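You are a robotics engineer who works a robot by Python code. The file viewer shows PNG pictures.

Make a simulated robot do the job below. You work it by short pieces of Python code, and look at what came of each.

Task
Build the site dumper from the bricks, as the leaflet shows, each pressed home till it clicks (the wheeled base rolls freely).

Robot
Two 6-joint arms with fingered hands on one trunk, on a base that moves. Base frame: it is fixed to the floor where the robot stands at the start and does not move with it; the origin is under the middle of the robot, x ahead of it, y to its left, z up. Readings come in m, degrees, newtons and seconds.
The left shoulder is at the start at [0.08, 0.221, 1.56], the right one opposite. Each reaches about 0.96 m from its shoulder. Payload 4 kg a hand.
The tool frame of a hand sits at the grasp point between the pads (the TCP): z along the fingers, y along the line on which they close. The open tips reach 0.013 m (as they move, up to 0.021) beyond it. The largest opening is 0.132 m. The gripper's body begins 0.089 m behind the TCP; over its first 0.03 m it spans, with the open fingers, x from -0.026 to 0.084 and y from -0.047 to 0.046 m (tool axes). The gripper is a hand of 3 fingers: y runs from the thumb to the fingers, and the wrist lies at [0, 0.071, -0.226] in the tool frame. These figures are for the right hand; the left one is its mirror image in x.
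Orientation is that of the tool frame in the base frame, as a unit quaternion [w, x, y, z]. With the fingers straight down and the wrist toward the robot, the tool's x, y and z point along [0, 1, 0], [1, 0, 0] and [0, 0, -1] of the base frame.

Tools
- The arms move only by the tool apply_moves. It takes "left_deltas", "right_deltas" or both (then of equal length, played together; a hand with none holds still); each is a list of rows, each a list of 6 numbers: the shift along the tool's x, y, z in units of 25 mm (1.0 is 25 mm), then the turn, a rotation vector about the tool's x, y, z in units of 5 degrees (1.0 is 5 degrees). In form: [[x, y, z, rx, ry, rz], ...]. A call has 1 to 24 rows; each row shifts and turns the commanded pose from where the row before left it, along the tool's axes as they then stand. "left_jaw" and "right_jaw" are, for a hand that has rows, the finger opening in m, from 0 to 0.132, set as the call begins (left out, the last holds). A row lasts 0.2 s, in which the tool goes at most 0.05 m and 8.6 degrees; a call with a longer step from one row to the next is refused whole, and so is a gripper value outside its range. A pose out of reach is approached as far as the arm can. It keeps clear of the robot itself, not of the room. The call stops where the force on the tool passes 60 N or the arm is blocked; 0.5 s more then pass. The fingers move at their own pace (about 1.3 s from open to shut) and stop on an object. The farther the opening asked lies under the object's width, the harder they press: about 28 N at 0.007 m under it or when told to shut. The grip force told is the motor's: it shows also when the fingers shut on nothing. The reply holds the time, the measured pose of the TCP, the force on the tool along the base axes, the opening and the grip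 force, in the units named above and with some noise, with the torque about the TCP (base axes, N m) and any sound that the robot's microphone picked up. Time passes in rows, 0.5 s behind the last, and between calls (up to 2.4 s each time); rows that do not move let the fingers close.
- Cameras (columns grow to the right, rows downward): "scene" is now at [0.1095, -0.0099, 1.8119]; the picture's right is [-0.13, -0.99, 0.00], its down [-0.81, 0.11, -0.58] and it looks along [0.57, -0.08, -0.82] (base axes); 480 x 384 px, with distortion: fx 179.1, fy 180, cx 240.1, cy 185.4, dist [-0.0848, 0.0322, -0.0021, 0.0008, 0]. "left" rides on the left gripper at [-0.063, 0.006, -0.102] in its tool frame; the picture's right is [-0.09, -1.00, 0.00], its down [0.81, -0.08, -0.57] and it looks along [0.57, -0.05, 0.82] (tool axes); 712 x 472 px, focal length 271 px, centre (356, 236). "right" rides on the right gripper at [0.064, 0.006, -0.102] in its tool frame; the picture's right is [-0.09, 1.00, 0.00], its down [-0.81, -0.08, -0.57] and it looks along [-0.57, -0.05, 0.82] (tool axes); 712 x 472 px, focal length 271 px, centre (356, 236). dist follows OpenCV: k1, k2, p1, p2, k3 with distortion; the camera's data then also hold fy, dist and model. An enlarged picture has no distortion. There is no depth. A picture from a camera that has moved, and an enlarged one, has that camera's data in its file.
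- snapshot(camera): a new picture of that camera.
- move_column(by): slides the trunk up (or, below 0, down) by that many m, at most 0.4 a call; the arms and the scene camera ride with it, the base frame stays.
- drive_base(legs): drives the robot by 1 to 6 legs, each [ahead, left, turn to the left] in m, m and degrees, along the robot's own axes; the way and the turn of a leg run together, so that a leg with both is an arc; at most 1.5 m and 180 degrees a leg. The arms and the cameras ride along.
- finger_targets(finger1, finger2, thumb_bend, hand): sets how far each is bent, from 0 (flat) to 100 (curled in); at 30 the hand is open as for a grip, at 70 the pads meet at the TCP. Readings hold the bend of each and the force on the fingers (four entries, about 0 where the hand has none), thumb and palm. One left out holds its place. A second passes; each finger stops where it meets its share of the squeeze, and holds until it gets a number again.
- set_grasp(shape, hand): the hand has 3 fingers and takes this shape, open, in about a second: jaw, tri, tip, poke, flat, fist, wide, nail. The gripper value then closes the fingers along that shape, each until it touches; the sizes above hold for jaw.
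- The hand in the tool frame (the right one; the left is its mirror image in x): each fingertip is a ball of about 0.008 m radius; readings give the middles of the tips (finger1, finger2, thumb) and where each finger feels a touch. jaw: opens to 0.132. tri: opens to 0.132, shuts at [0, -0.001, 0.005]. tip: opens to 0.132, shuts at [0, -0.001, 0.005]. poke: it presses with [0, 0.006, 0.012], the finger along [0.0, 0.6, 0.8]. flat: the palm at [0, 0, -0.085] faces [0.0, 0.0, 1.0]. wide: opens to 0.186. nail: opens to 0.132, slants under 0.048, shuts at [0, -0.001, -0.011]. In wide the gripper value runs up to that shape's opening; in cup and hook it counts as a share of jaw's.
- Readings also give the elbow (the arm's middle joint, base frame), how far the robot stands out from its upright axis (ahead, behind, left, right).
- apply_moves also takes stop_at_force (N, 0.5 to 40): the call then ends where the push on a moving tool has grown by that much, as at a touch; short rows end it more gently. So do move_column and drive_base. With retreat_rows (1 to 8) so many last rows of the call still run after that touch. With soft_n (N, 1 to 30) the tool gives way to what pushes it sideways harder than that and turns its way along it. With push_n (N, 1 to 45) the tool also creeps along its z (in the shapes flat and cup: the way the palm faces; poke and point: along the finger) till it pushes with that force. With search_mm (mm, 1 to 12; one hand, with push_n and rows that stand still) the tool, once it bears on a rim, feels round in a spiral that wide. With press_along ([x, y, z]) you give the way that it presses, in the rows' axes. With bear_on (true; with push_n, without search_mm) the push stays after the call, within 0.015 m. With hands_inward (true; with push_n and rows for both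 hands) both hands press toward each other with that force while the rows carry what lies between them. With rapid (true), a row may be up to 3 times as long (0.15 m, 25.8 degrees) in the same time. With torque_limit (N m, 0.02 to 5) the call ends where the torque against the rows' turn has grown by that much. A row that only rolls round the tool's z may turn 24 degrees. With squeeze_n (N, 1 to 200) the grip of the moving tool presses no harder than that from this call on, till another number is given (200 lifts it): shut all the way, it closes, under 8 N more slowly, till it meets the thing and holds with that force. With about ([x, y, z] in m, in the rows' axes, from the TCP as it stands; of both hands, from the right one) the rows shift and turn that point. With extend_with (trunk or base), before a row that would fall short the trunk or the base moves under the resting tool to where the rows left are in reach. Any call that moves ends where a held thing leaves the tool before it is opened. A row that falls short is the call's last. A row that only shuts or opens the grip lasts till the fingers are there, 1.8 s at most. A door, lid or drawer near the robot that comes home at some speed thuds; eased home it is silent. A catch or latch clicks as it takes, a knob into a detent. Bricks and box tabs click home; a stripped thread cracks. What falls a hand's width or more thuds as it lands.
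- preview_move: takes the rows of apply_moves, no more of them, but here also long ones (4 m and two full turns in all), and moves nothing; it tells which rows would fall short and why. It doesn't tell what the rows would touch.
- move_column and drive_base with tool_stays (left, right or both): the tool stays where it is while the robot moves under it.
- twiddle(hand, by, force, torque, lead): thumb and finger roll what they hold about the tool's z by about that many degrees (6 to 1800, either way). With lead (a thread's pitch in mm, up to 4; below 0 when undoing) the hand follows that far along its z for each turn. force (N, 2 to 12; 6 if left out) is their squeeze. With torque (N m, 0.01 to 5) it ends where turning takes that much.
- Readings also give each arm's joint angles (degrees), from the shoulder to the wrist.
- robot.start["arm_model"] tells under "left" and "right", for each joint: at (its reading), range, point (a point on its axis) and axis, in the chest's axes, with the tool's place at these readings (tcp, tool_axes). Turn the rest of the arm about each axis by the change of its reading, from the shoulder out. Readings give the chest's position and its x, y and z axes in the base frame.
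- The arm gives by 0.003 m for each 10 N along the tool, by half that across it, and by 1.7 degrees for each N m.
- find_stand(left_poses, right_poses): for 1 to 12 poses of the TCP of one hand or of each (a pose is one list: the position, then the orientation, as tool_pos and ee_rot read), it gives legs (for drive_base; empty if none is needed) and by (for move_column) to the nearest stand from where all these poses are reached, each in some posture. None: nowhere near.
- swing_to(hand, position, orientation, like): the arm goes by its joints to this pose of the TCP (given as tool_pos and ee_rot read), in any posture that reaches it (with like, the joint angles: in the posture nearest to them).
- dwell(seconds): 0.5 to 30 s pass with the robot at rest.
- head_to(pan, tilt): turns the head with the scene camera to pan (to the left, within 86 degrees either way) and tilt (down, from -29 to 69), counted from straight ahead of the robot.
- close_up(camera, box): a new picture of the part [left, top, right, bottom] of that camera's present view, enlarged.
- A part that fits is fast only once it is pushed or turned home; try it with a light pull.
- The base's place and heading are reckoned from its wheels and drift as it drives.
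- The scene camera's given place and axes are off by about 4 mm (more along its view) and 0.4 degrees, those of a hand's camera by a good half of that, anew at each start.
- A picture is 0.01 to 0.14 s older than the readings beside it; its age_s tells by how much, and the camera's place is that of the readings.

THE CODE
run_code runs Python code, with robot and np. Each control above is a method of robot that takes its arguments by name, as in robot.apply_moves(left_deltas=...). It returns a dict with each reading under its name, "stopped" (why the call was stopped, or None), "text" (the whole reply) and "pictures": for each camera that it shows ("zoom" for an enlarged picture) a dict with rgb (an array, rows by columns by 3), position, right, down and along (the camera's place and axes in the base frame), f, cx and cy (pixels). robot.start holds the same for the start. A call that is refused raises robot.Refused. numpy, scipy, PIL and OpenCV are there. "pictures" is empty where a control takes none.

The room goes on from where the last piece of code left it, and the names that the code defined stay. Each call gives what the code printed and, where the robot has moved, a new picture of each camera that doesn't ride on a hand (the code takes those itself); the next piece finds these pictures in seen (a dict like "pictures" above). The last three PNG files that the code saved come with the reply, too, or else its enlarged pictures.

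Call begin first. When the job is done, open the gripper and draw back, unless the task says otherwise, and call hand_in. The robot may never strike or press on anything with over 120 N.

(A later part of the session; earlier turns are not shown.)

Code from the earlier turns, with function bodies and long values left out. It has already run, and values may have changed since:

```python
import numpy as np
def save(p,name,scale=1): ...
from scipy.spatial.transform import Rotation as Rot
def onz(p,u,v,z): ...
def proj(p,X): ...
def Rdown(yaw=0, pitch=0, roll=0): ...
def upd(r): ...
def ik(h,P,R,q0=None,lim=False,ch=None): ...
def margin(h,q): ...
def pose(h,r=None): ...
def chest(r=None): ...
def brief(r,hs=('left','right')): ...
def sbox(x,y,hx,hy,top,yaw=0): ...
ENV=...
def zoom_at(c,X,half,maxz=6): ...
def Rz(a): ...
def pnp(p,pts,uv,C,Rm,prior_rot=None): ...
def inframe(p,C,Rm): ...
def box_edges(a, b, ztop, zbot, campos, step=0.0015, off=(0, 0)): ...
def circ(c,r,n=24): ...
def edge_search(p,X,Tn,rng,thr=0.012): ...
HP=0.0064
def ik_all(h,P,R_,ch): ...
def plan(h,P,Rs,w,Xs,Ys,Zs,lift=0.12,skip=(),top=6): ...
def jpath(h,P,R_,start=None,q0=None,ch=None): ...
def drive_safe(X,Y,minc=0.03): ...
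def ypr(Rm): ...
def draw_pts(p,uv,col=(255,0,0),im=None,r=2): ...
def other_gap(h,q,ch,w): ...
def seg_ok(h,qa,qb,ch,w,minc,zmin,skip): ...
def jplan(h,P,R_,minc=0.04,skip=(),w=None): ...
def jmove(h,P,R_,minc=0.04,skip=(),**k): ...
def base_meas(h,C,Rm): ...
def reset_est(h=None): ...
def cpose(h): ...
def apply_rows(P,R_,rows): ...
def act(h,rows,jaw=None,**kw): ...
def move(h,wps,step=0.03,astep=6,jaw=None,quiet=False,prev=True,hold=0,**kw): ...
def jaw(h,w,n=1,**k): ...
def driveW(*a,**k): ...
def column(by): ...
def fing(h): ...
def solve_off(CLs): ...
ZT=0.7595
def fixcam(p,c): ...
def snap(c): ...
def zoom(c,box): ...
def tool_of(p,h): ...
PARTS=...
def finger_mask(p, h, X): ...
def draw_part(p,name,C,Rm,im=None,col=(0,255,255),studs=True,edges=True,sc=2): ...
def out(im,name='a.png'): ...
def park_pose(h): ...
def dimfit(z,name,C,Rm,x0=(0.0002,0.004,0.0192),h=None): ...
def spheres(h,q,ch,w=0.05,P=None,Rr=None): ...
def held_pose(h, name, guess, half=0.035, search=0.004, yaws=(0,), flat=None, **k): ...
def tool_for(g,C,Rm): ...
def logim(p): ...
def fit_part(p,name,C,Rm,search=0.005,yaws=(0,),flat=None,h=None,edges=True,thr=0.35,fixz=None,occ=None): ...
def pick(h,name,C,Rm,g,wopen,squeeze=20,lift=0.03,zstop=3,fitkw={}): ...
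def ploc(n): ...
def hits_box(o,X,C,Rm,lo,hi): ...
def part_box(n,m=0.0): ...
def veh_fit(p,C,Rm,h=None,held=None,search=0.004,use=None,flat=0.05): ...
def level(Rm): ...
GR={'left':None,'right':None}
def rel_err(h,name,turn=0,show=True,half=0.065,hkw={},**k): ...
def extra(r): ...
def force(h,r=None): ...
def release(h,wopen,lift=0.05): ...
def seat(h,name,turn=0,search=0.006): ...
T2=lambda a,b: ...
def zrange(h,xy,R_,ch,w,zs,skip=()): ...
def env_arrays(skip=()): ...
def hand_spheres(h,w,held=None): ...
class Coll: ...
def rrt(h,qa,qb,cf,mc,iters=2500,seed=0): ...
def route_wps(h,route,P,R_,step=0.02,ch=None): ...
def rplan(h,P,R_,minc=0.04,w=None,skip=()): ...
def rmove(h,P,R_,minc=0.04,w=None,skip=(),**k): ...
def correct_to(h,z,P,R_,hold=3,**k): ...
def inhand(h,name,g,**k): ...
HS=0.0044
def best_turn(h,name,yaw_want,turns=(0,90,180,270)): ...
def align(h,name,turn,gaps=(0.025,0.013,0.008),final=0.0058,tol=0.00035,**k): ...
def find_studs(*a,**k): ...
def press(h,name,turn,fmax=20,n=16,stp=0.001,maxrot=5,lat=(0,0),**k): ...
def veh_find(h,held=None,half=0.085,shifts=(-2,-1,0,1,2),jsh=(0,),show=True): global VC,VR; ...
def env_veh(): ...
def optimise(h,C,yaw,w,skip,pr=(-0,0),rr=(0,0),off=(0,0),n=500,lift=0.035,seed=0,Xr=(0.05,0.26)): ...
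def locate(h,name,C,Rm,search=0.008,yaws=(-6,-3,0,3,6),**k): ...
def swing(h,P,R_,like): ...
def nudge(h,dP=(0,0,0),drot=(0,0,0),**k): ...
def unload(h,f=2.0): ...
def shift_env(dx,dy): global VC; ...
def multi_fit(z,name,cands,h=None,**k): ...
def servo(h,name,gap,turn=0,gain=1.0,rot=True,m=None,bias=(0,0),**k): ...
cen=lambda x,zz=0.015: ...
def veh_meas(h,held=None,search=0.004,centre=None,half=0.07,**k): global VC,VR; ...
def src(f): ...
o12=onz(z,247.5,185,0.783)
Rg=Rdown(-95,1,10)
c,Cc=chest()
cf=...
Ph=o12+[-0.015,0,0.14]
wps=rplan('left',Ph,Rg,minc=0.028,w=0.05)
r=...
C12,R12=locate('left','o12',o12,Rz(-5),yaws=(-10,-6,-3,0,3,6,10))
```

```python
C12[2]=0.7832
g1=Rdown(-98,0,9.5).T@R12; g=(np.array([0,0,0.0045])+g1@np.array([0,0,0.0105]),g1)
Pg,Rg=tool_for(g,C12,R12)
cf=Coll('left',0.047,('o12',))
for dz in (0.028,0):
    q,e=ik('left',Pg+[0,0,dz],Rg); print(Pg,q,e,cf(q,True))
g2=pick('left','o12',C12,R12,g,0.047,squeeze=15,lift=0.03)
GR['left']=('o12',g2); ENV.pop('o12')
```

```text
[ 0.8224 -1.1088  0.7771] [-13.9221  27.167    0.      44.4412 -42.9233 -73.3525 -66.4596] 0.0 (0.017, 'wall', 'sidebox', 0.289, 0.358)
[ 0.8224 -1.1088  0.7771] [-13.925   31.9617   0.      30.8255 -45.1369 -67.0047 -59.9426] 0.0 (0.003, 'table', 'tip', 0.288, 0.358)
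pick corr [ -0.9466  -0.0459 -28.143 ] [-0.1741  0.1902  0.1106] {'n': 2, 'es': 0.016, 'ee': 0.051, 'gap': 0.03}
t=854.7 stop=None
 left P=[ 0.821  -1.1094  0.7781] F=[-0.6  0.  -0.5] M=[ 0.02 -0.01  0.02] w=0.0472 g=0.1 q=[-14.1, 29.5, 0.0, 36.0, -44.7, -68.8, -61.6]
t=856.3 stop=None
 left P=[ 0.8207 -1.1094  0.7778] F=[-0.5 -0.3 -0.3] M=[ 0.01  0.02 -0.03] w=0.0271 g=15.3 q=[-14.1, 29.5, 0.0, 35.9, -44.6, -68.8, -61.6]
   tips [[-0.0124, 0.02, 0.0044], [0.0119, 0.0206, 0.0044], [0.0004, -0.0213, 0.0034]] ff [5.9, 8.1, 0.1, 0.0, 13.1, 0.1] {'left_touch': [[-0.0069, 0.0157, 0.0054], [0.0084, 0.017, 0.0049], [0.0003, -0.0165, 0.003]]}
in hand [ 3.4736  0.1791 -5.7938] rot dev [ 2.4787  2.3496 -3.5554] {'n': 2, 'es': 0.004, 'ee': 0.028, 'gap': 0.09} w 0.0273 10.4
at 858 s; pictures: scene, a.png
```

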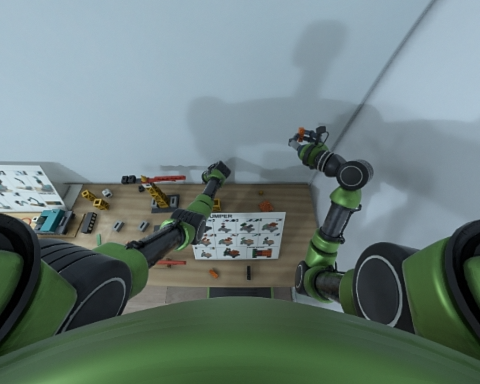

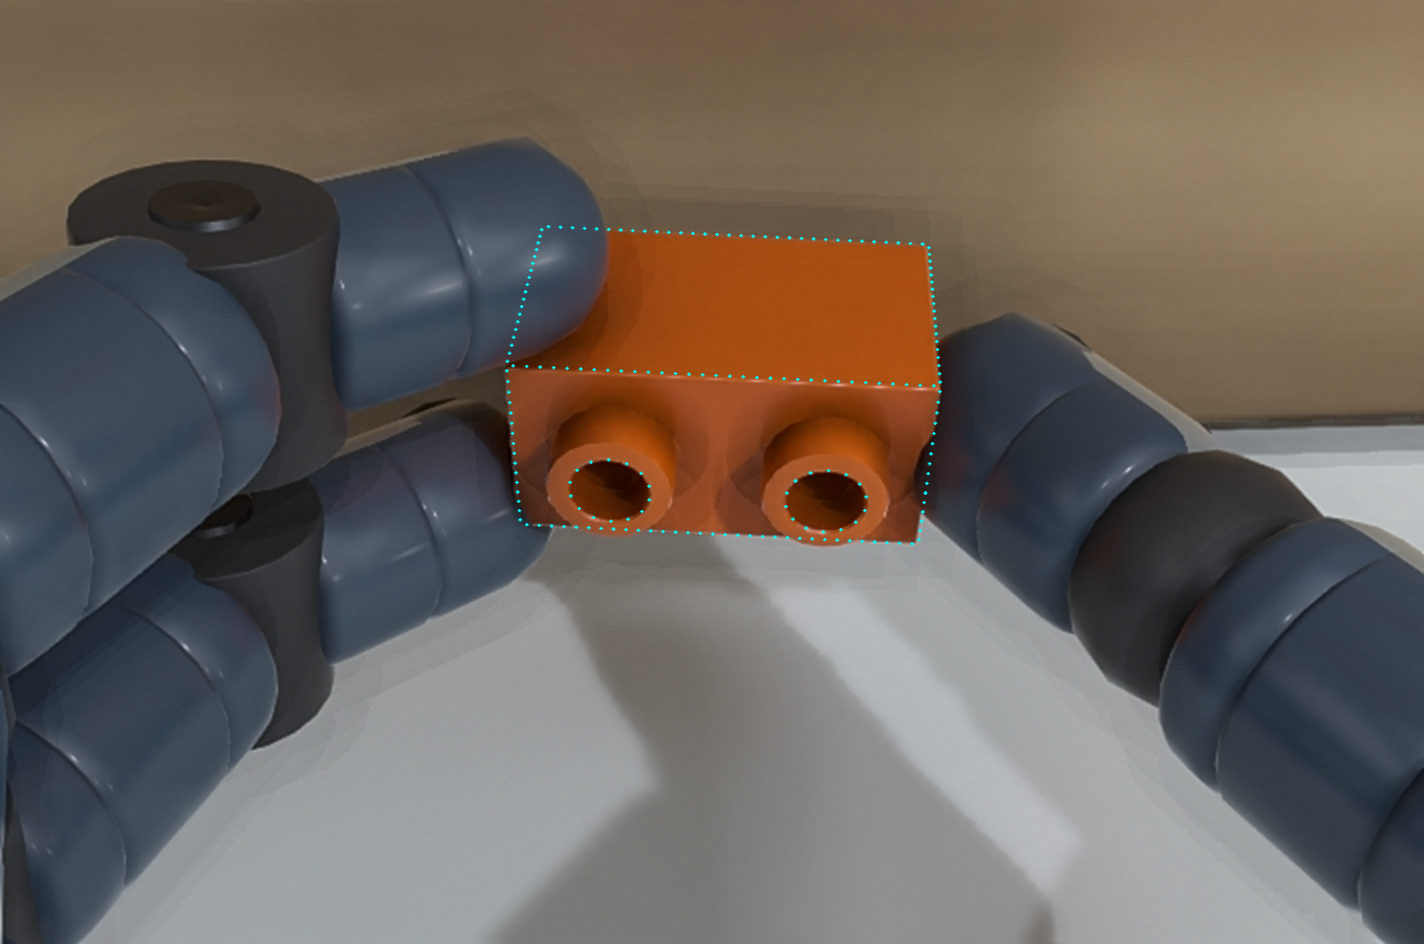

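```python
r=nudge('left',(-0.012,0,0.03),step=0.008,stop_at_force=4); brief(r,('left',))
r=nudge('left',(-0.003,0,0.08),step=0.015,stop_at_force=4); brief(r,('left',))
g2,z,C,Rm=inhand('left','o12',GR['left'][1]); GR['left']=('o12',g2); fing('left')
r=rmove('left',*park_pose('left'),minc=0.028,stop_at_force=6)
g2,z,C,Rm=inhand('left','o12',GR['left'][1]); GR['left']=('o12',g2)
```

```text
t=859.9 stop=None
 left P=[ 0.8089 -1.1083  0.8392] F=[-0.5  0.3 -0.3] M=[-0.01  0.01  0.01] w=0.0273 g=10.3 q=[-14.5, 20.7, 0.0, 60.9, -41.6, -80.9, -72.8]
t=863.5 stop=None
 left P=[ 0.8067 -1.1079  0.9172] F=[-0.1  0.6  0.2] M=[ 0.02 -0.01  0.  ] w=0.0273 g=10.1 q=[-14.6, 18.4, 0.0, 77.6, -41.0, -91.7, -82.1]
in hand [ 3.44  0.24 -5.82] world [ 0.8081 -1.1097  0.9221] [ 1.49 -2.71 -4.37] {'n': 2, 'es': 0.005, 'ee': 0.024, 'gap': 0.1} w 0.0273 10.1
   tips [[-0.0121, 0.0178, 0.0036], [0.0119, 0.0206, 0.0044], [0.0004, -0.0213, 0.0034]] ff [5.1, 8.3, 0.0, 0.1, 9.3, 0.0] {'left_touch': [[-0.006, 0.0169, 0.0053], [0.0109, 0.0163, 0.0042], [-0.0001, -0.0148, 0.0031]]}
route 4 min clearance 0.028 [[0.782, -1.214, 0.979], [0.764, -1.047, 1.218]]
t=887.1 stop=None
 left P=[ 0.756  -1.0611  1.2804] F=[-0.5  0.3 -1.1] M=[-0.02 -0.02  0.  ] w=0.0255 g=14.6 q=[13.9, 0.2, 0.0, 142.3, 55.0, -85.3, 69.4]
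in hand [ 3.22  0.77 -5.62] world [ 0.75   -1.0604  1.2803] [  11.22   75.38 -172.5 ] {'n': 2, 'es': 0.008, 'ee': 0.039, 'gap': 0.06} w 0.0255 14.6
at 887 s; pictures: scene, 1201_zoom.png, 1209_zoom.png
```

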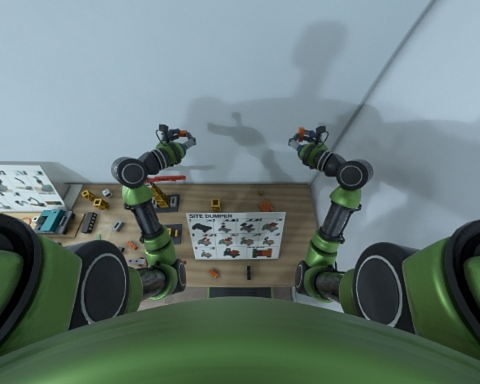

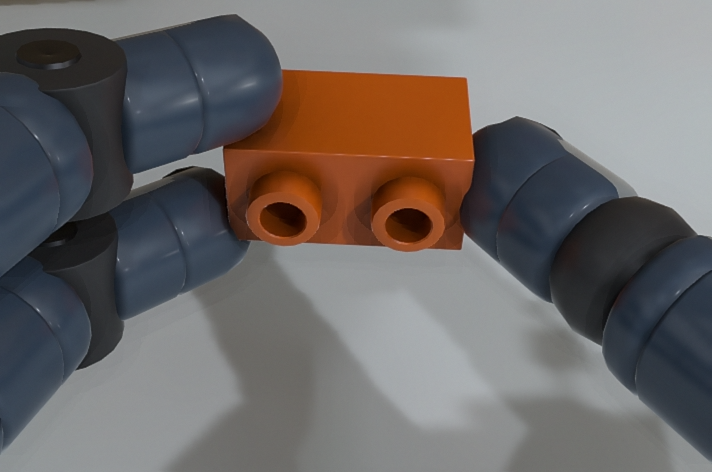

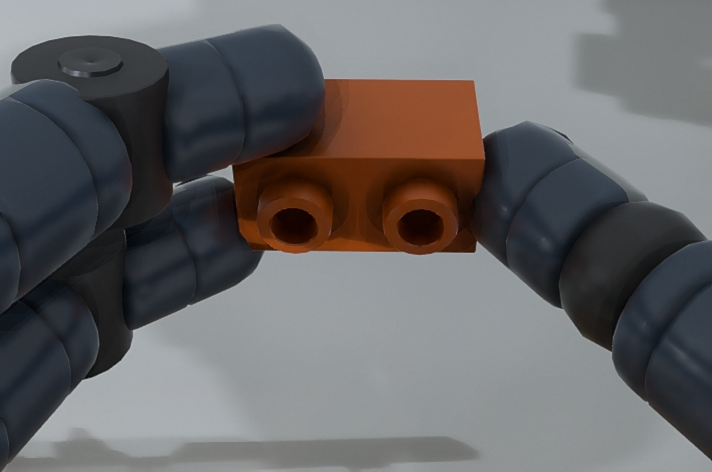

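```python
fing('left')
print(ypr(GR['left'][1][1]))
r=upd(robot.dwell(seconds=1.0)); fing('left'); print(r['left_grip_width'],r['left_grasp_force'])
g2,z,C,Rm=inhand('left','o12',GR['left'][1]); print(np.degrees(Rot.from_matrix(g2[1]@GR['left'][1][1].T).as_rotvec()))
for k in ENV: print(k,ENV[k][0].round(3),ENV[k][1].round(3))
```

```text
tips [[-0.012, 0.0148, 0.0038], [0.012, 0.0207, 0.0052], [-0.0003, -0.0207, 0.0034]] ff [1.8, 12.7, 0.1, 0.0, 12.0, 0.0] {'left_touch': [[-0.0058, 0.0139, 0.0041], [0.0105, 0.0158, 0.0036], [0.0012, -0.0154, 0.0036]]}
[-179.03   -4.92   -5.5 ]
   tips [[-0.012, 0.0151, 0.0049], [0.012, 0.0207, 0.0052], [-0.0003, -0.0207, 0.0034]] ff [1.8, 12.9, 0.0, 0.0, 12.0, 0.0] {'left_touch': [[-0.005, 0.0136, 0.0045], [0.0094, 0.0155, 0.0038], [0.0015, -0.0147, 0.0037]]}
0.0247 14.8
in hand [ 3.22  0.91 -5.25] world [ 0.7503 -1.0602  1.2801] [  11.5    74.4  -172.61] {'n': 2, 'es': 0.008, 'ee': 0.042, 'gap': 0.04} w 0.0247 14.8
[ 0.4851  0.9272 -0.115 ]
wall [ 1.367 -0.708  1.2  ] [0.5 2.  1.2]
wallR [ 0.007 -2.208  1.2  ] [2.  0.5 1.2]
table [ 0.577 -0.508  0.709] [0.295 1.2   0.05 ]
leaflet [ 0.494 -1.254  0.889] [0.005 0.218 0.154]
stand [ 0.512 -1.253  0.752] [0.097 0.218 0.013]
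gus1 [ 0.562 -1.119  0.85 ] [0.004 0.004 0.1  ]
gus2 [ 0.562 -1.371  0.85 ] [0.004 0.004 0.1  ]
tower [ 0.727 -0.828  0.912] [0.028 0.028 0.172]
cbase [ 0.729 -0.834  0.77 ] [0.058 0.083 0.03 ]
jib [ 0.731 -0.861  1.025] [0.011 0.15  0.018]
hook [ 0.736 -0.96   0.995] [0.008 0.012 0.02 ]
lat0 [ 0.698 -1.13   0.792] [0.025 0.025 0.051]
cone [ 0.794 -1.39   0.775] [0.014 0.014 0.035]
lat1 [ 0.708 -0.451  0.782] [0.022 0.022 0.041]
lat2 [ 0.766 -0.346  0.782] [0.018 0.018 0.041]
cab [ 0.777 -0.451  0.776] [0.02  0.018 0.036]
cw1 [ 0.45  -0.636  0.761] [0.018 0.012 0.021]
cw2 [ 0.821 -0.654  0.761] [0.018 0.012 0.021]
gb1 [ 0.583 -0.582  0.763] [0.028 0.018 0.023]
gb2 [ 0.584 -0.734  0.763] [0.028 0.018 0.023]
bar [ 0.597 -0.41   0.76 ] [0.062 0.02  0.02 ]
digger [ 0.607 -0.228  0.815] [0.08  0.1   0.075]
dboard [ 0.597 -0.108  0.752] [0.09  0.25  0.013]
dleaf [ 0.777 -0.008  0.89 ] [0.1  0.24 0.15]
b2 [ 0.54  -0.868  0.765] [0.056 0.078 0.025]
jib2 [ 0.392 -0.868  0.785] [0.03  0.155 0.045]
boom [ 0.347 -0.238  0.762] [0.05  0.135 0.023]
stick [ 0.472 -0.203  0.762] [0.025 0.088 0.023]
apple [0.427 0.022 0.79 ] [0.08 0.08 0.05]
veh [ 0.379 -0.513  0.768] [0.065 0.047 0.028]
pin [ 0.774 -0.456  0.79 ] [0.005 0.005 0.05 ]
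v_black [ 0.378 -0.497  0.777] [0.016 0.016 0.037]
cwj [ 0.727 -0.753  1.025] [0.02  0.035 0.025]
round [ 0.55  -0.983  0.762] [0.008 0.008 0.022]
v_red [ 0.378 -0.497  0.781] [0.016 0.016 0.041]
o14 [ 0.477 -0.688  0.762] [0.032 0.008 0.022]
tile [ 0.505 -0.484  0.753] [0.032 0.008 0.013]
o13a [ 0.345 -1.138  0.762] [0.024 0.008 0.022]
plate [ 0.704 -1.416  0.755] [0.032 0.032 0.015]
v_grey [ 0.379 -0.545  0.777] [0.016 0.032 0.037]
win [ 0.347 -1.3    0.772] [0.008 0.032 0.032]
v_green [ 0.378 -0.465  0.777] [0.016 0.032 0.037]
at 888 s; pictures: scene, 1213_zoom.png
```

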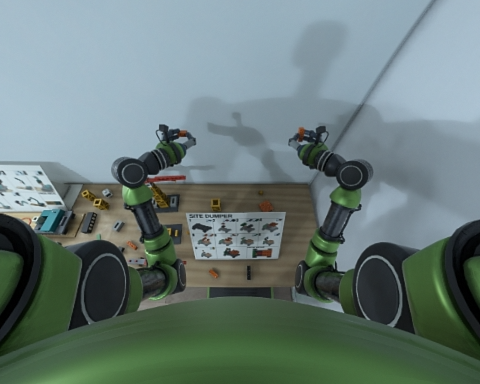

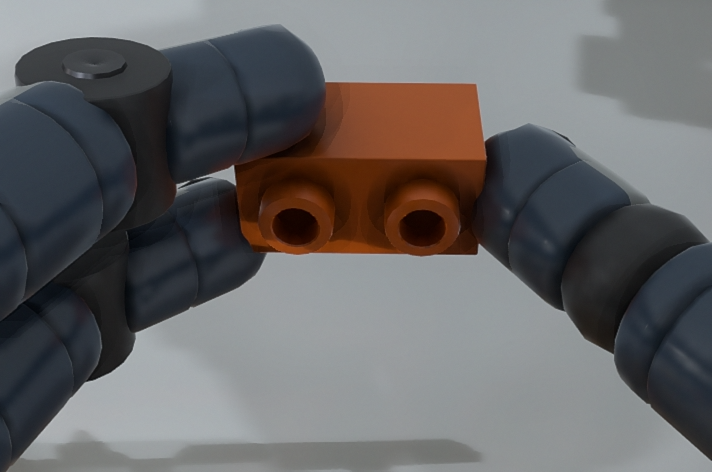

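```python
def reach_tab(h,P,yaws,stands,w=0.05,skip=(),pitch=0,roll=0,lifts=(0,0.06)):
    for st in stands:
        ch=(np.array(st,float),np.eye(3)); cf=Coll(h,w,skip,ch=ch); cf.O=np.array([[9,9,9,0.]]); o=[]
        for y in yaws:
            s=[]
            for l in lifts:
                q=ik_all(h,np.array(P)+[0,0,l],Rdown(y,pitch,roll),ch)
                s.append((-99,0,0) if q is None else (margin(h,q),q[3],cf(q)))
            s=np.array(s).min(0); o.append('%d:m%d e%d c%.3f'%(y,s[0],s[1],s[2]))
        print(h,st,' | '.join(o))
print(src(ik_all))
sts=[(-0.05,-1.29,1.486),(-0.12,-1.29,1.486)]
reach_tab('left',(0.345,-1.41,0.79),(-45,-90,-135,180),sts)
reach_tab('right',(0.345,-1.51,0.79),(-90,-45,45,90,135),sts)
```

```text
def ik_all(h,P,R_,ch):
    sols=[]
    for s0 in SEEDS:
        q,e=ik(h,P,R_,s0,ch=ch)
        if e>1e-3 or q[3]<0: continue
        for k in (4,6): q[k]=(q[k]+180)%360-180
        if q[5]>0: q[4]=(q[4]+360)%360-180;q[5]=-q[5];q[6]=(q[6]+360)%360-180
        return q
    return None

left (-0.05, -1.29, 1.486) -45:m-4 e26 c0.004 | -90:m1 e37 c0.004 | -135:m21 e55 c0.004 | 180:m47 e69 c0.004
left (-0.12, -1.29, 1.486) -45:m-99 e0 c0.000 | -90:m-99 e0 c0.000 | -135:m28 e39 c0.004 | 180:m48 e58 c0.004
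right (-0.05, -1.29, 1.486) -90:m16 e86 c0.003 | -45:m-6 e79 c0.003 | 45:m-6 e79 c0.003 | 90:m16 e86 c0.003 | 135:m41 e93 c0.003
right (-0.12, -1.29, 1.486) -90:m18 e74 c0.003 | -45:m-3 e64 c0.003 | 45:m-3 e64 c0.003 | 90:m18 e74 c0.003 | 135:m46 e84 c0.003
at 888 s; pictures: none, as the robot has not moved
```

```python
drive_safe(-0.07,-1.29); print(chest()[0]); fing('left')
z=zoom_at('scene',np.array([0.36,-1.35,0.77]),0.26); save(z,'z.png',1.5)
print(proj(z,np.array([ENV['win'][0]*[1,1,0]+[0,0,0.80],ENV['o13a'][0]*[1,1,0]+[0,0,0.783],[0.345,-1.41,ZT],[0.345,-1.51,ZT]]))*1.5)
```

```text
base [0.9424, -0.8911, 49.2] un [ 1.2946 -0.0675] None
baseW [-0.0678 -1.2952 -0.4   ]
[-0.064  -1.2937  1.4862]
   tips [[-0.012, 0.0151, 0.0049], [0.012, 0.0207, 0.0052], [-0.0003, -0.0207, 0.0034]] ff [1.8, 12.9, 0.0, 0.1, 12.0, 0.1] {'left_touch': [[-0.0063, 0.0139, 0.0054], [0.0101, 0.0162, 0.0041], [0.0009, -0.0144, 0.0038]]}
[[304.8167 285.4871]
 [126.4433 294.3053]
 [422.8739 300.5798]
 [530.427  299.9333]]
at 891 s; pictures: scene, z.png
```

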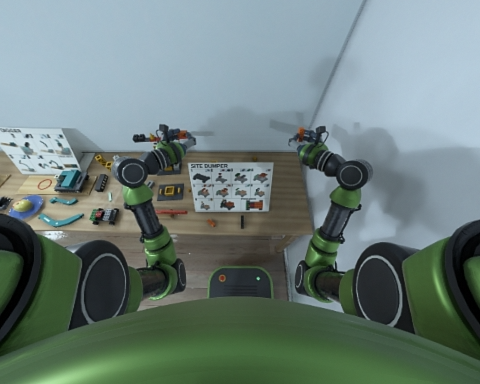

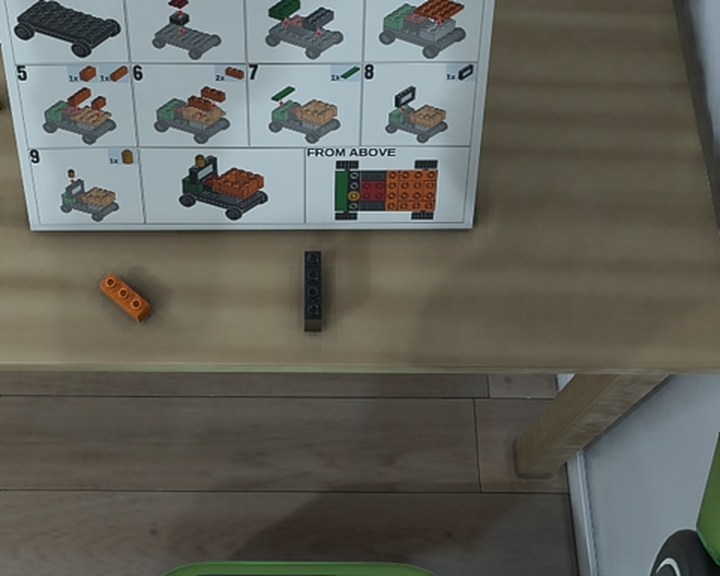

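```python
def best_rot(g,yaw_want,yaws):
    o=[]
    for y in yaws:
        Rd=Rz(y)@g[1].T; ty=np.degrees(np.arctan2(Rd[1,1],Rd[0,1])); o.append((abs((ty-yaw_want+180)%360-180),y))
    return Rz(min(o)[1])
def set_down(h,name,XY,Rp,wopen,minc=0.03):
    ni,nj,H=PARTS[name]; g=GR[h][1]; C=np.array([XY[0],XY[1],ZT+H+HS]); Pd,Rd=tool_for(g,C,Rp)
    r=rmove(h,Pd+[0,0,0.05],Rd,minc=minc,stop_at_force=6,hold=2)
    if r['stopped']: raise RuntimeError('stopped')
    g,z,Cm,Rm=inhand(h,name,g); GR[h]=(name,g); Pd,Rd=tool_for(g,C,Rp)
    r=move(h,[(Pd+[0,0,0.008],Rd)],step=0.008,hold=2,stop_at_force=3)
    for i in range(14):
        r=nudge(h,(0,0,-0.001),hold=1); F=force(h)
        if F[2]>1.8: break
    g,z,Cm,Rm=inhand(h,name,g); print(i,F); out(draw_part(z,name,Cm,Rm)); return Cm,Rm
Rp=best_rot(GR['left'][1],180,(0,90,180,270)); print(ypr(Rp))
Cm,Rm=set_down('left','o12',(0.345,-1.41),Rp,0.047)
```

```text
[  0.   0. -90.]
route 2 min clearance 0.030 []
t=921.4 stop=None
 left P=[ 0.3426 -1.408   0.8277] F=[ 0.1 -0.2  0.1] M=[-0.   -0.01 -0.01] w=0.0257 g=14.8 q=[-49.3, 4.2, 0.0, 81.9, -28.3, -56.3, -124.4]
in hand [ 3.04  1.18 -5.94] world [ 0.343  -1.411   0.8337] [  0.54  -1.34 -88.69] {'n': 2, 'es': 0.004, 'ee': 0.02, 'gap': 0.06} w 0.0257 14.8
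t=923.8 stop=None
 left P=[ 0.3462 -1.4069  0.785 ] F=[ 0.6  0.1 -1.1] M=[-0.02  0.05 -0.02] w=0.0258 g=15.0 q=[-49.0, 6.6, 0.0, 71.6, -30.8, -49.7, -121.5]
in hand [ 2.96  1.26 -6.63] world [ 0.3452 -1.4091  0.7842] [ -0.02  -0.06 -89.64] {'n': 2, 'es': 0.007, 'ee': 0.031, 'gap': -0.01} w 0.0259 14.6
8 [0.6465 1.8633 4.9   ]
at 929 s; pictures: scene, a.png
```

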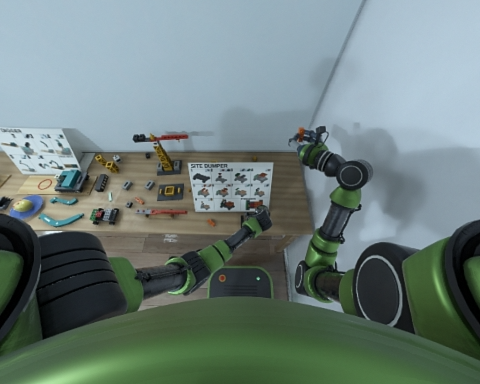

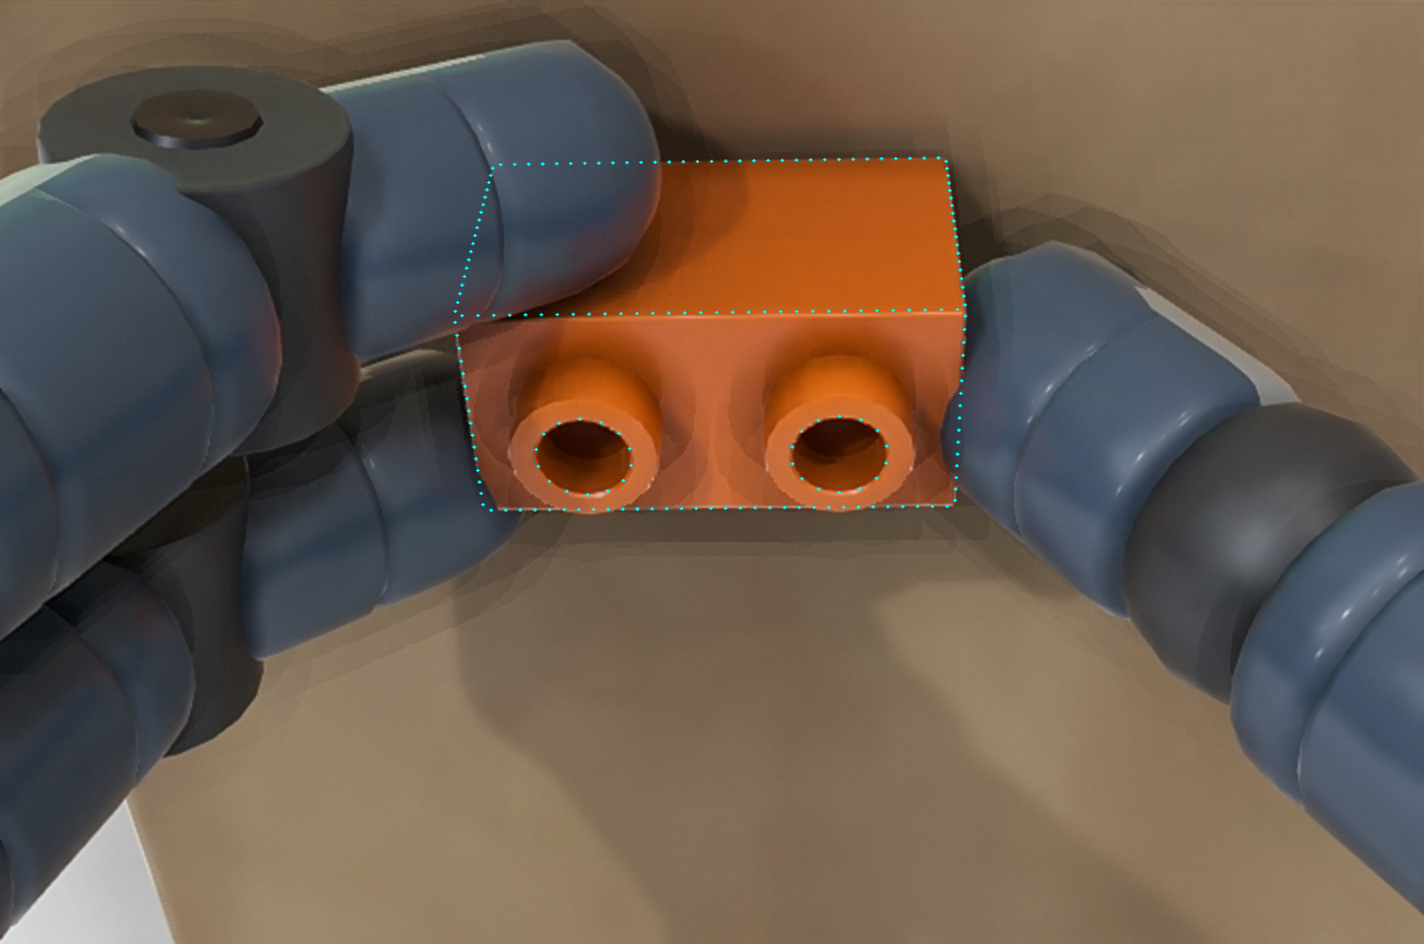

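```python
release('left',0.052)
C12,R12=locate('left','o12',Cm,level(Rm)); ENV['o12']=sbox(C12[0],C12[1],0.008,0.016,0.783,ypr(R12)[2])
r=rmove('left',*park_pose('left'),minc=0.03,stop_at_force=6)
Rp=best_rot(GR['right'][1],150,range(0,360,30)); print(ypr(Rp))
Cm,Rm=set_down('right','o13b',(0.345,-1.51),Rp,0.034)
```

```text
released [0.6 0.2 0.5] 
t=934.4 stop=None
 left P=[ 0.3447 -1.407   0.8274] F=[ 0.4  0.1 -0.4] M=[-0.05  0.01 -0.01] w=0.0513 g=0.1 q=[-49.2, 4.8, 0.0, 81.2, -28.1, -56.6, -126.1]
o12 [ 0.3452 -1.4091  0.7841] [ -0.02  -0.75 -87.93] {'n': 2, 'es': 0.012, 'ee': 0.046, 'gap': 0.02}
route 2 min clearance 0.030 []
t=965.1 stop=None
 left P=[ 0.4904 -1.0868  1.2815] F=[-0.   0.5 -0.3] M=[-0.01 -0.01 -0.02] w=0.0513 g=0.0 q=[14.5, -0.3, 0.0, 142.8, 55.6, -85.5, 68.8]
[ 0.  0. 60.]
route 2 min clearance 0.030 []
t=989.9 stop=None
 right P=[ 0.3446 -1.5086  0.8296] F=[-0.8 -0.4  0. ] M=[-0.04 -0.02  0.01] w=0.0141 g=21.6 q=[-7.7, -14.3, 0.0, 101.3, -25.5, -58.5, -134.9]
in hand [ 0.37 -1.03 -4.48] world [ 0.3459 -1.5082  0.8318] [ 2.9  -0.14 59.98] {'n': 3, 'es': 0.015, 'ee': 0.06, 'gap': 0.07} w 0.0141 21.6
t=992.1 stop=None
 right P=[ 0.3454 -1.5092  0.7871] F=[ 0.2  1.3 -0.7] M=[0.01 0.02 0.02] w=0.0141 g=21.8 q=[-9.1, -14.2, 0.0, 93.4, -32.0, -50.5, -127.1]
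in hand [ 0.21 -1.01 -4.37] world [ 0.3447 -1.5098  0.7815] [-0.18 -0.73 59.98] {'n': 3, 'es': 0.008, 'ee': 0.054, 'gap': -0.07} w 0.0141 21.7
8 [-0.4764  0.2511  4.1   ]
at 997 s; pictures: scene, a.png
```

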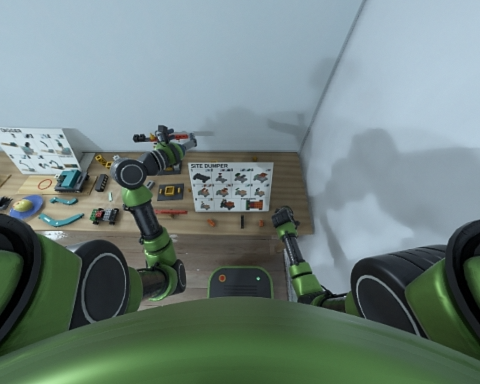

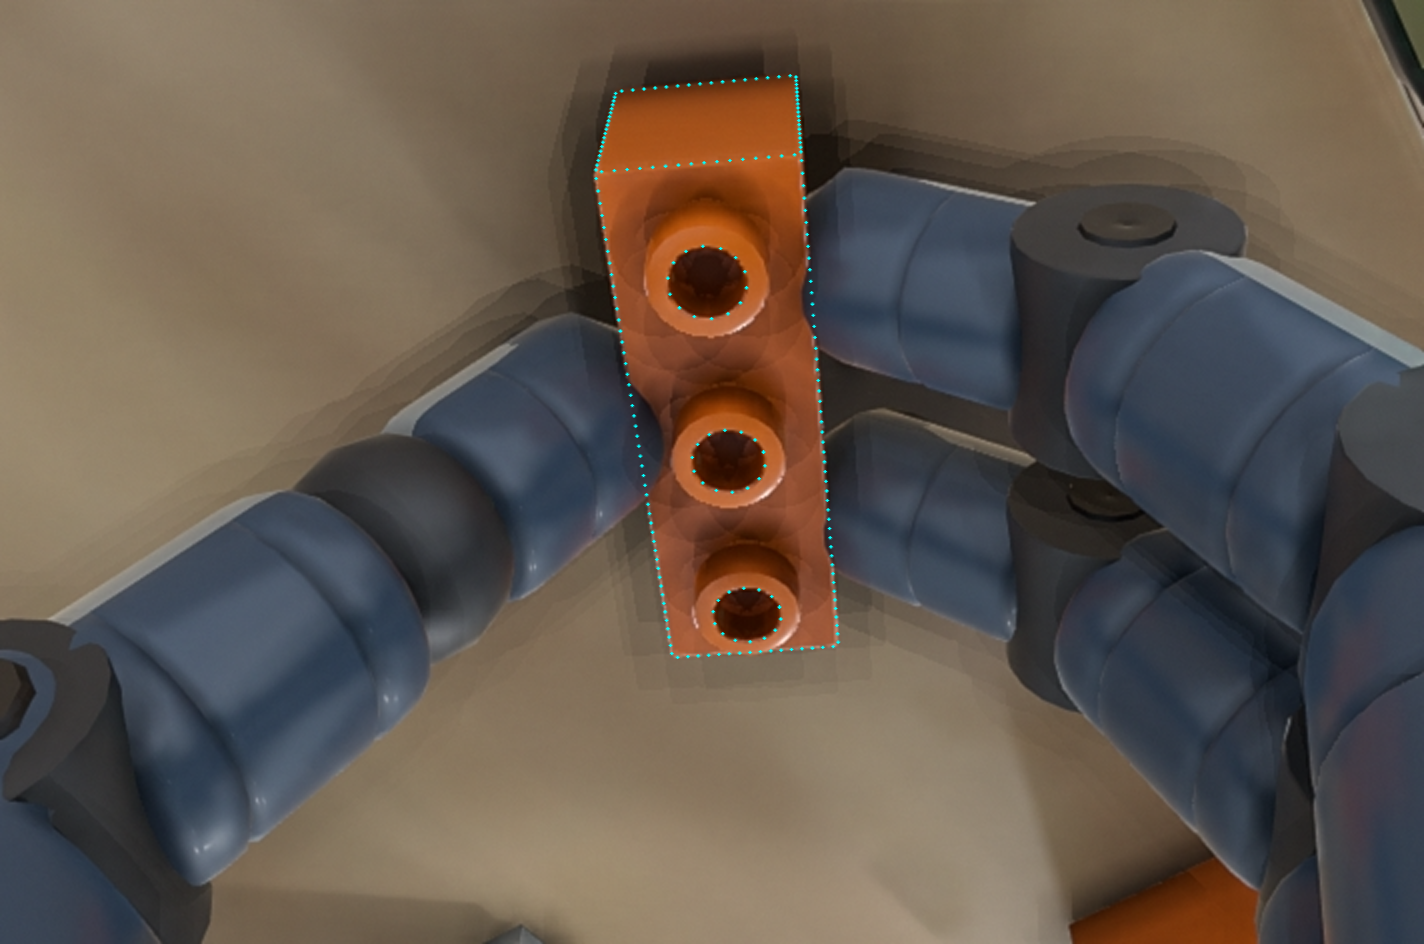

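```python
release('right',0.036)
C13b,R13b=locate('right','o13b',Cm,level(Rm)); ENV['o13b']=sbox(C13b[0],C13b[1],0.024,0.008,0.783,ypr(R13b)[2])
r=rmove('right',*park_pose('right'),minc=0.03,stop_at_force=6)
upd(robot.set_grasp(shape='nail',hand='right'))
for w in (0.06,0.048,0.044,0.04,0.03):
    r=jaw('right',w,n=3); print(w,r['right_grip_width']); fing('right')
```

```text
released [ 0.7 -0.2  0.1] 
t=1002.8 stop=None
 right P=[ 0.3442 -1.5085  0.8304] F=[0.2 0.3 0.4] M=[-0.03 -0.04 -0.02] w=0.0364 g=0.0 q=[-9.3, -15.8, 0.0, 102.1, -29.4, -56.6, -131.5]
o13b [ 0.3461 -1.5083  0.7819] [-0.22 -0.5  59.97] {'n': 3, 'es': 0.01, 'ee': 0.042, 'gap': -0.12}
route 2 min clearance 0.030 []
t=1027.4 stop=None
 right P=[ 0.4878 -1.5063  1.2808] F=[-0.2 -0.3  0.2] M=[-0.01  0.01  0.  ] w=0.0364 g=0.0 q=[14.4, -0.4, 0.0, 142.8, 55.5, -85.3, 69.0]
0.06 0.0597
   tips [[0.012, 0.0382, -0.0027], [-0.0121, 0.0378, -0.003], [-0.0006, -0.0388, -0.0044]] ff [0.0, 0.0, 0.0, 0.0, 0.0, 0.0] {}
0.048 0.0477
   tips [[0.0122, 0.0311, -0.01], [-0.0116, 0.031, -0.0112], [0.0, -0.0341, -0.0102]] ff [0.1, 0.0, 0.1, 0.1, 0.0, 0.0] {}
0.044 0.0436
   tips [[0.0121, 0.0304, -0.0116], [-0.0126, 0.0298, -0.01], [-0.0005, -0.0305, -0.0121]] ff [0.0, 0.1, 0.1, 0.1, 0.0, 0.1] {}
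0.04 0.0404
   tips [[0.0123, 0.0281, -0.011], [-0.0121, 0.0285, -0.0108], [0.0004, -0.0292, -0.0119]] ff [0.1, 0.0, 0.0, 0.0, 0.1, 0.0] {}
0.03 0.0303
   tips [[0.012, 0.0227, -0.0108], [-0.0128, 0.0229, -0.0105], [-0.0003, -0.0238, -0.0124]] ff [0.0, 0.0, 0.0, 0.0, 0.0, 0.1] {}
at 1034 s; pictures: scene, a.png
```

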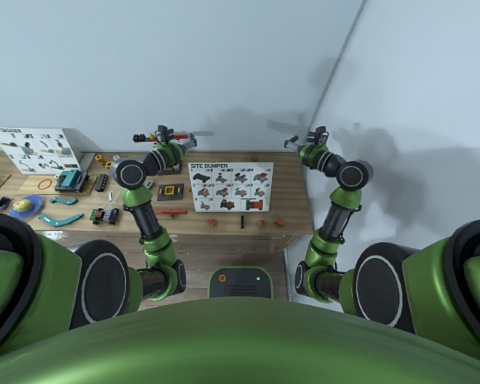

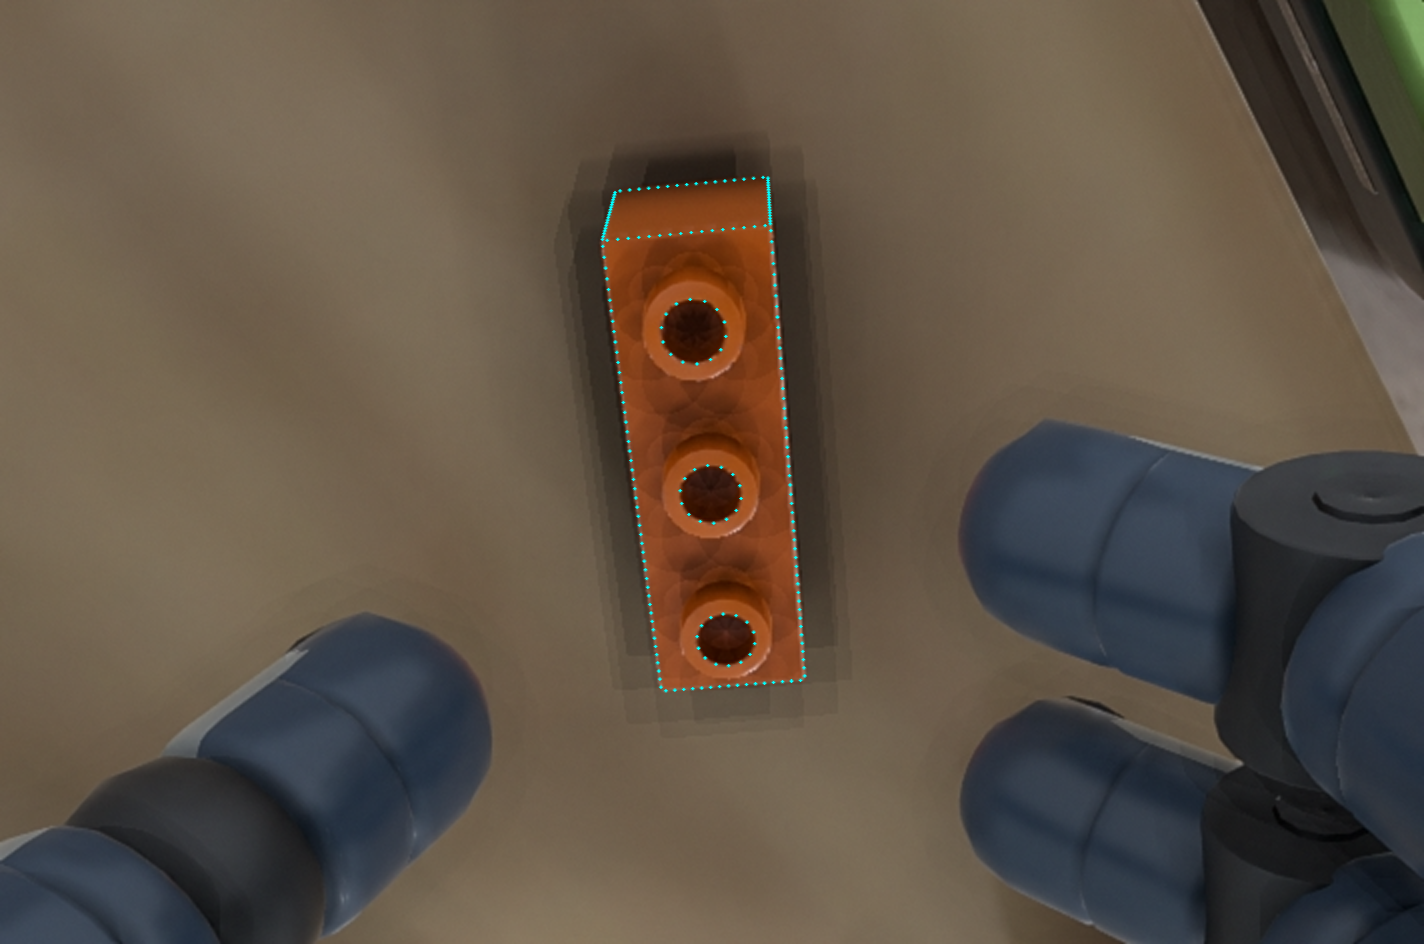

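```python
r=jaw('right',0.048,n=3)
P,R_=pose('right'); z=zoom_at('right',P+R_@[0,0,-0.008],0.05); 
im=draw_pts(z,proj(z,np.array([P+R_@np.array([x,y,zz]) for x in (-0.012,0,0.012) for y in (-0.024,0.024) for zz in (-0.001,)])),(255,0,0),None,3) if False else None
save(z,'z.png',2)
Pt,Rt=tool_of(z,'right')
print((proj(z,np.array([Pt+Rt@np.array([x,y,-0.001]) for x,y in ((0,-0.024),(0,-0.032),(0.012,0.024),(0.012,0.032),(-0.012,0.024))]))*2).round())
PL=np.array([0.7035,-1.4155,ZT+HP+HS])
b=optimise('right',PL-[0,0,0.009],-60,0.05,('plate','table'),n=600,lift=0.04)
```

```text
[[ 496.  479.]
 [ 426.  485.]
 [ 926.  345.]
 [1004.  339.]
 [ 923.  532.]]
right -60 score 0.035 [ 0.2477 -1.2591  1.5699  0.      0.      0.    ] [ -0.  22.   0.  29.  35. -76.  44.] (11, (0.036, 'leaflet', 'fore'), (0.035, 'leaflet', 'fore'))
at 1035 s; pictures: scene, z.png
```

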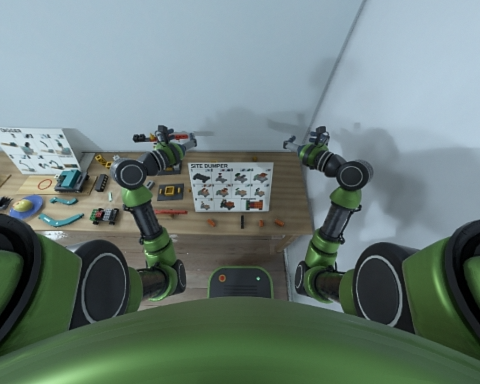

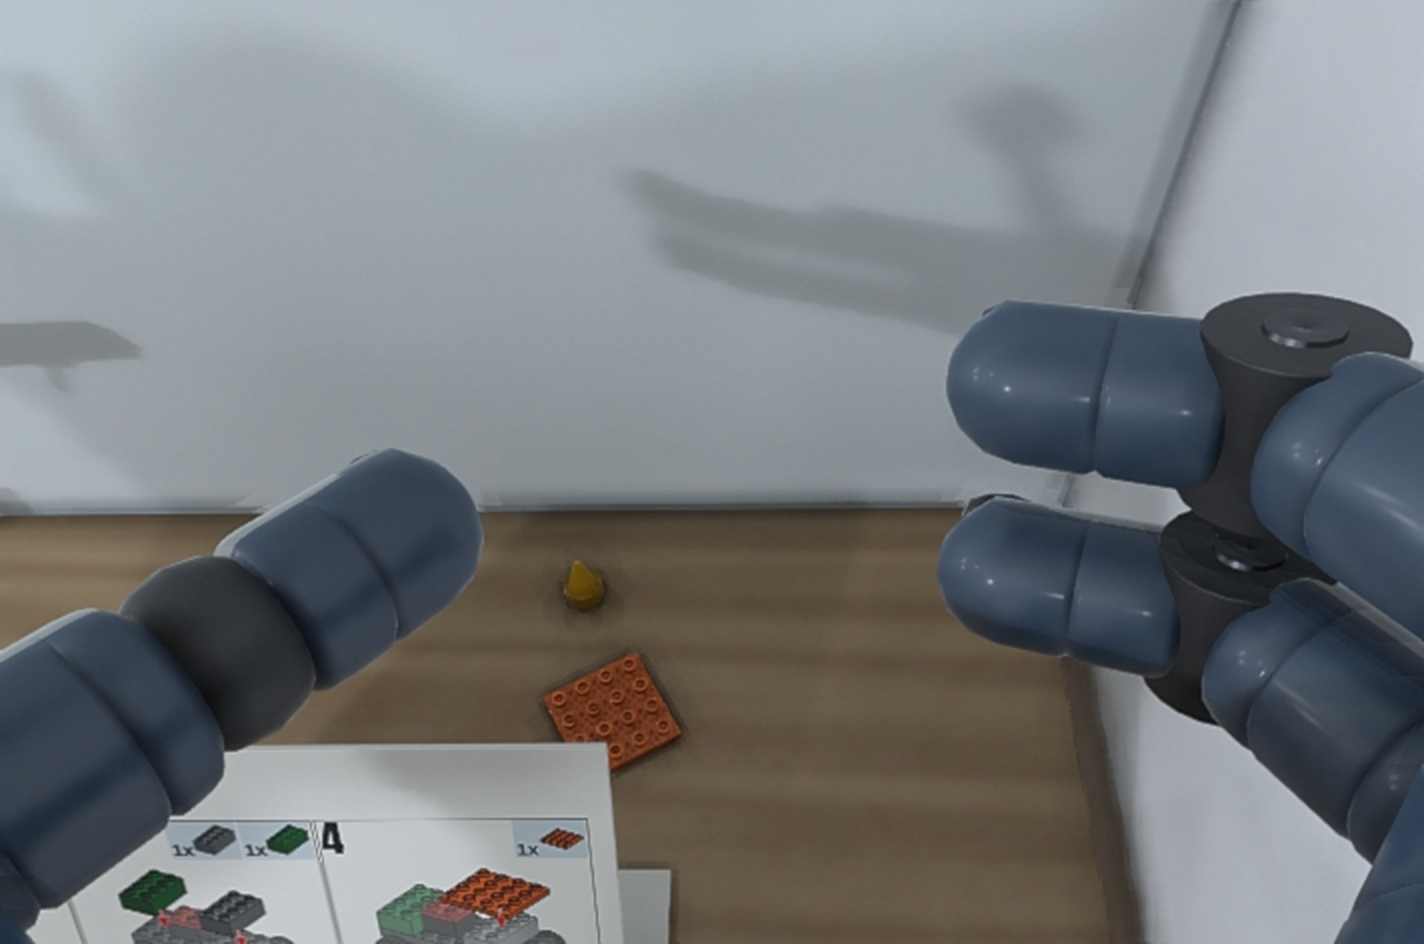

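```python
column(1.556-chest()[0][2])
drive_safe(0.245,-1.262); print(chest()[0])
z=zoom_at('scene',np.array([0.72,-1.38,0.775]),0.10); save(z,'z.png',1.5)
print(proj(z,np.array([PL,ENV['cone'][0]+[0,0,0.01]]))*1.5)
Rg=Rdown(-60); cf=Coll('right',0.05,('plate','table'))
for dz in (0.06,0.03,-0.004):
    q=ik_all('right',PL+[0,0,dz],Rg,chest()); print(q.round(0),margin('right',q),cf(q,True))
```

```text
chest [-0.0656 -1.2936  1.5549] None
base [1.1179, -0.623, 49.1] un [1.2544 0.2503] None
baseW [ 0.2501 -1.2551 -0.5   ]
[ 0.2518 -1.2571  1.5549]
[[399.2893 302.4834]
 [363.5262 195.8529]]
[ -1.   9.   0.  64.  34. -95.  56.] 20.228591916613667 (0.033, 'leaflet', 'fore', 0.292, 0.251)
[ -1.  12.   0.  54.  34. -89.  53.] 25.66573662007829 (0.023, 'leaflet', 'fore', 0.292, 0.251)
[ -1.  17.   0.  40.  34. -82.  48.] 33.29768143214744 (0.018, 'leaflet', 'fore', 0.292, 0.251)
at 1039 s; pictures: scene, z.png
```

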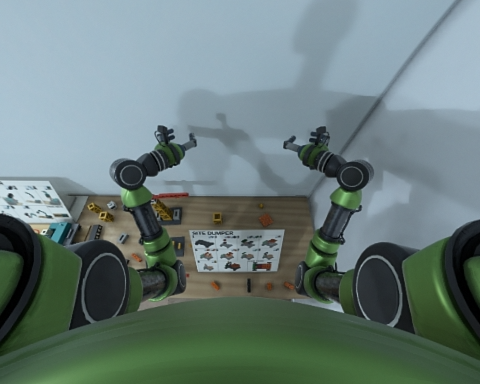

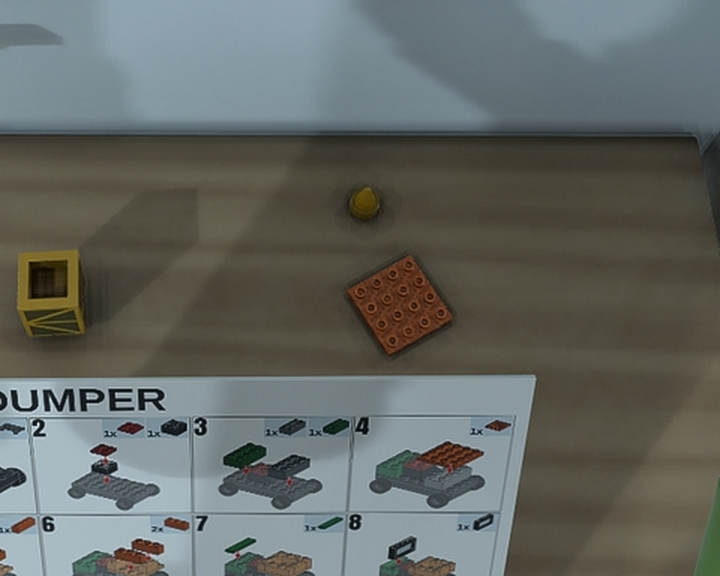

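```python
column(0.010)
PL=onz(z,400,303/1.5*1.5,0.7703) if False else onz(z,400/1.5,303/1.5,0.7703); print(PL)
r=rmove('right',PL+[0,0,0.055],Rg,minc=0.028,w=0.05,stop_at_force=5,hold=3)
print(chest()[0])
CP,RP=locate('right','plate',PL,Rz(30),search=0.007)
```

```text
chest [ 0.2533 -1.2586  1.5635] None
[ 0.703  -1.416   0.7703]
route 4 min clearance 0.028 [[0.786, -1.394, 1.144], [0.739, -1.413, 0.884]]
t=1064.7 stop=None
 right P=[ 0.7027 -1.4162  0.8255] F=[-0.  -0.3  0.5] M=[0.   0.03 0.01] w=0.0480 g=0.0 q=[-0.8, 8.9, 0.0, 62.3, 33.9, -92.9, 55.4]
[ 0.2533 -1.2584  1.5635]
plate [ 0.7045 -1.4126  0.7702] [ 0.16  0.26 29.52] {'n': 16, 'es': 0.014, 'ee': 0.103, 'gap': -0.01}
at 1065 s; pictures: scene, a.png
```

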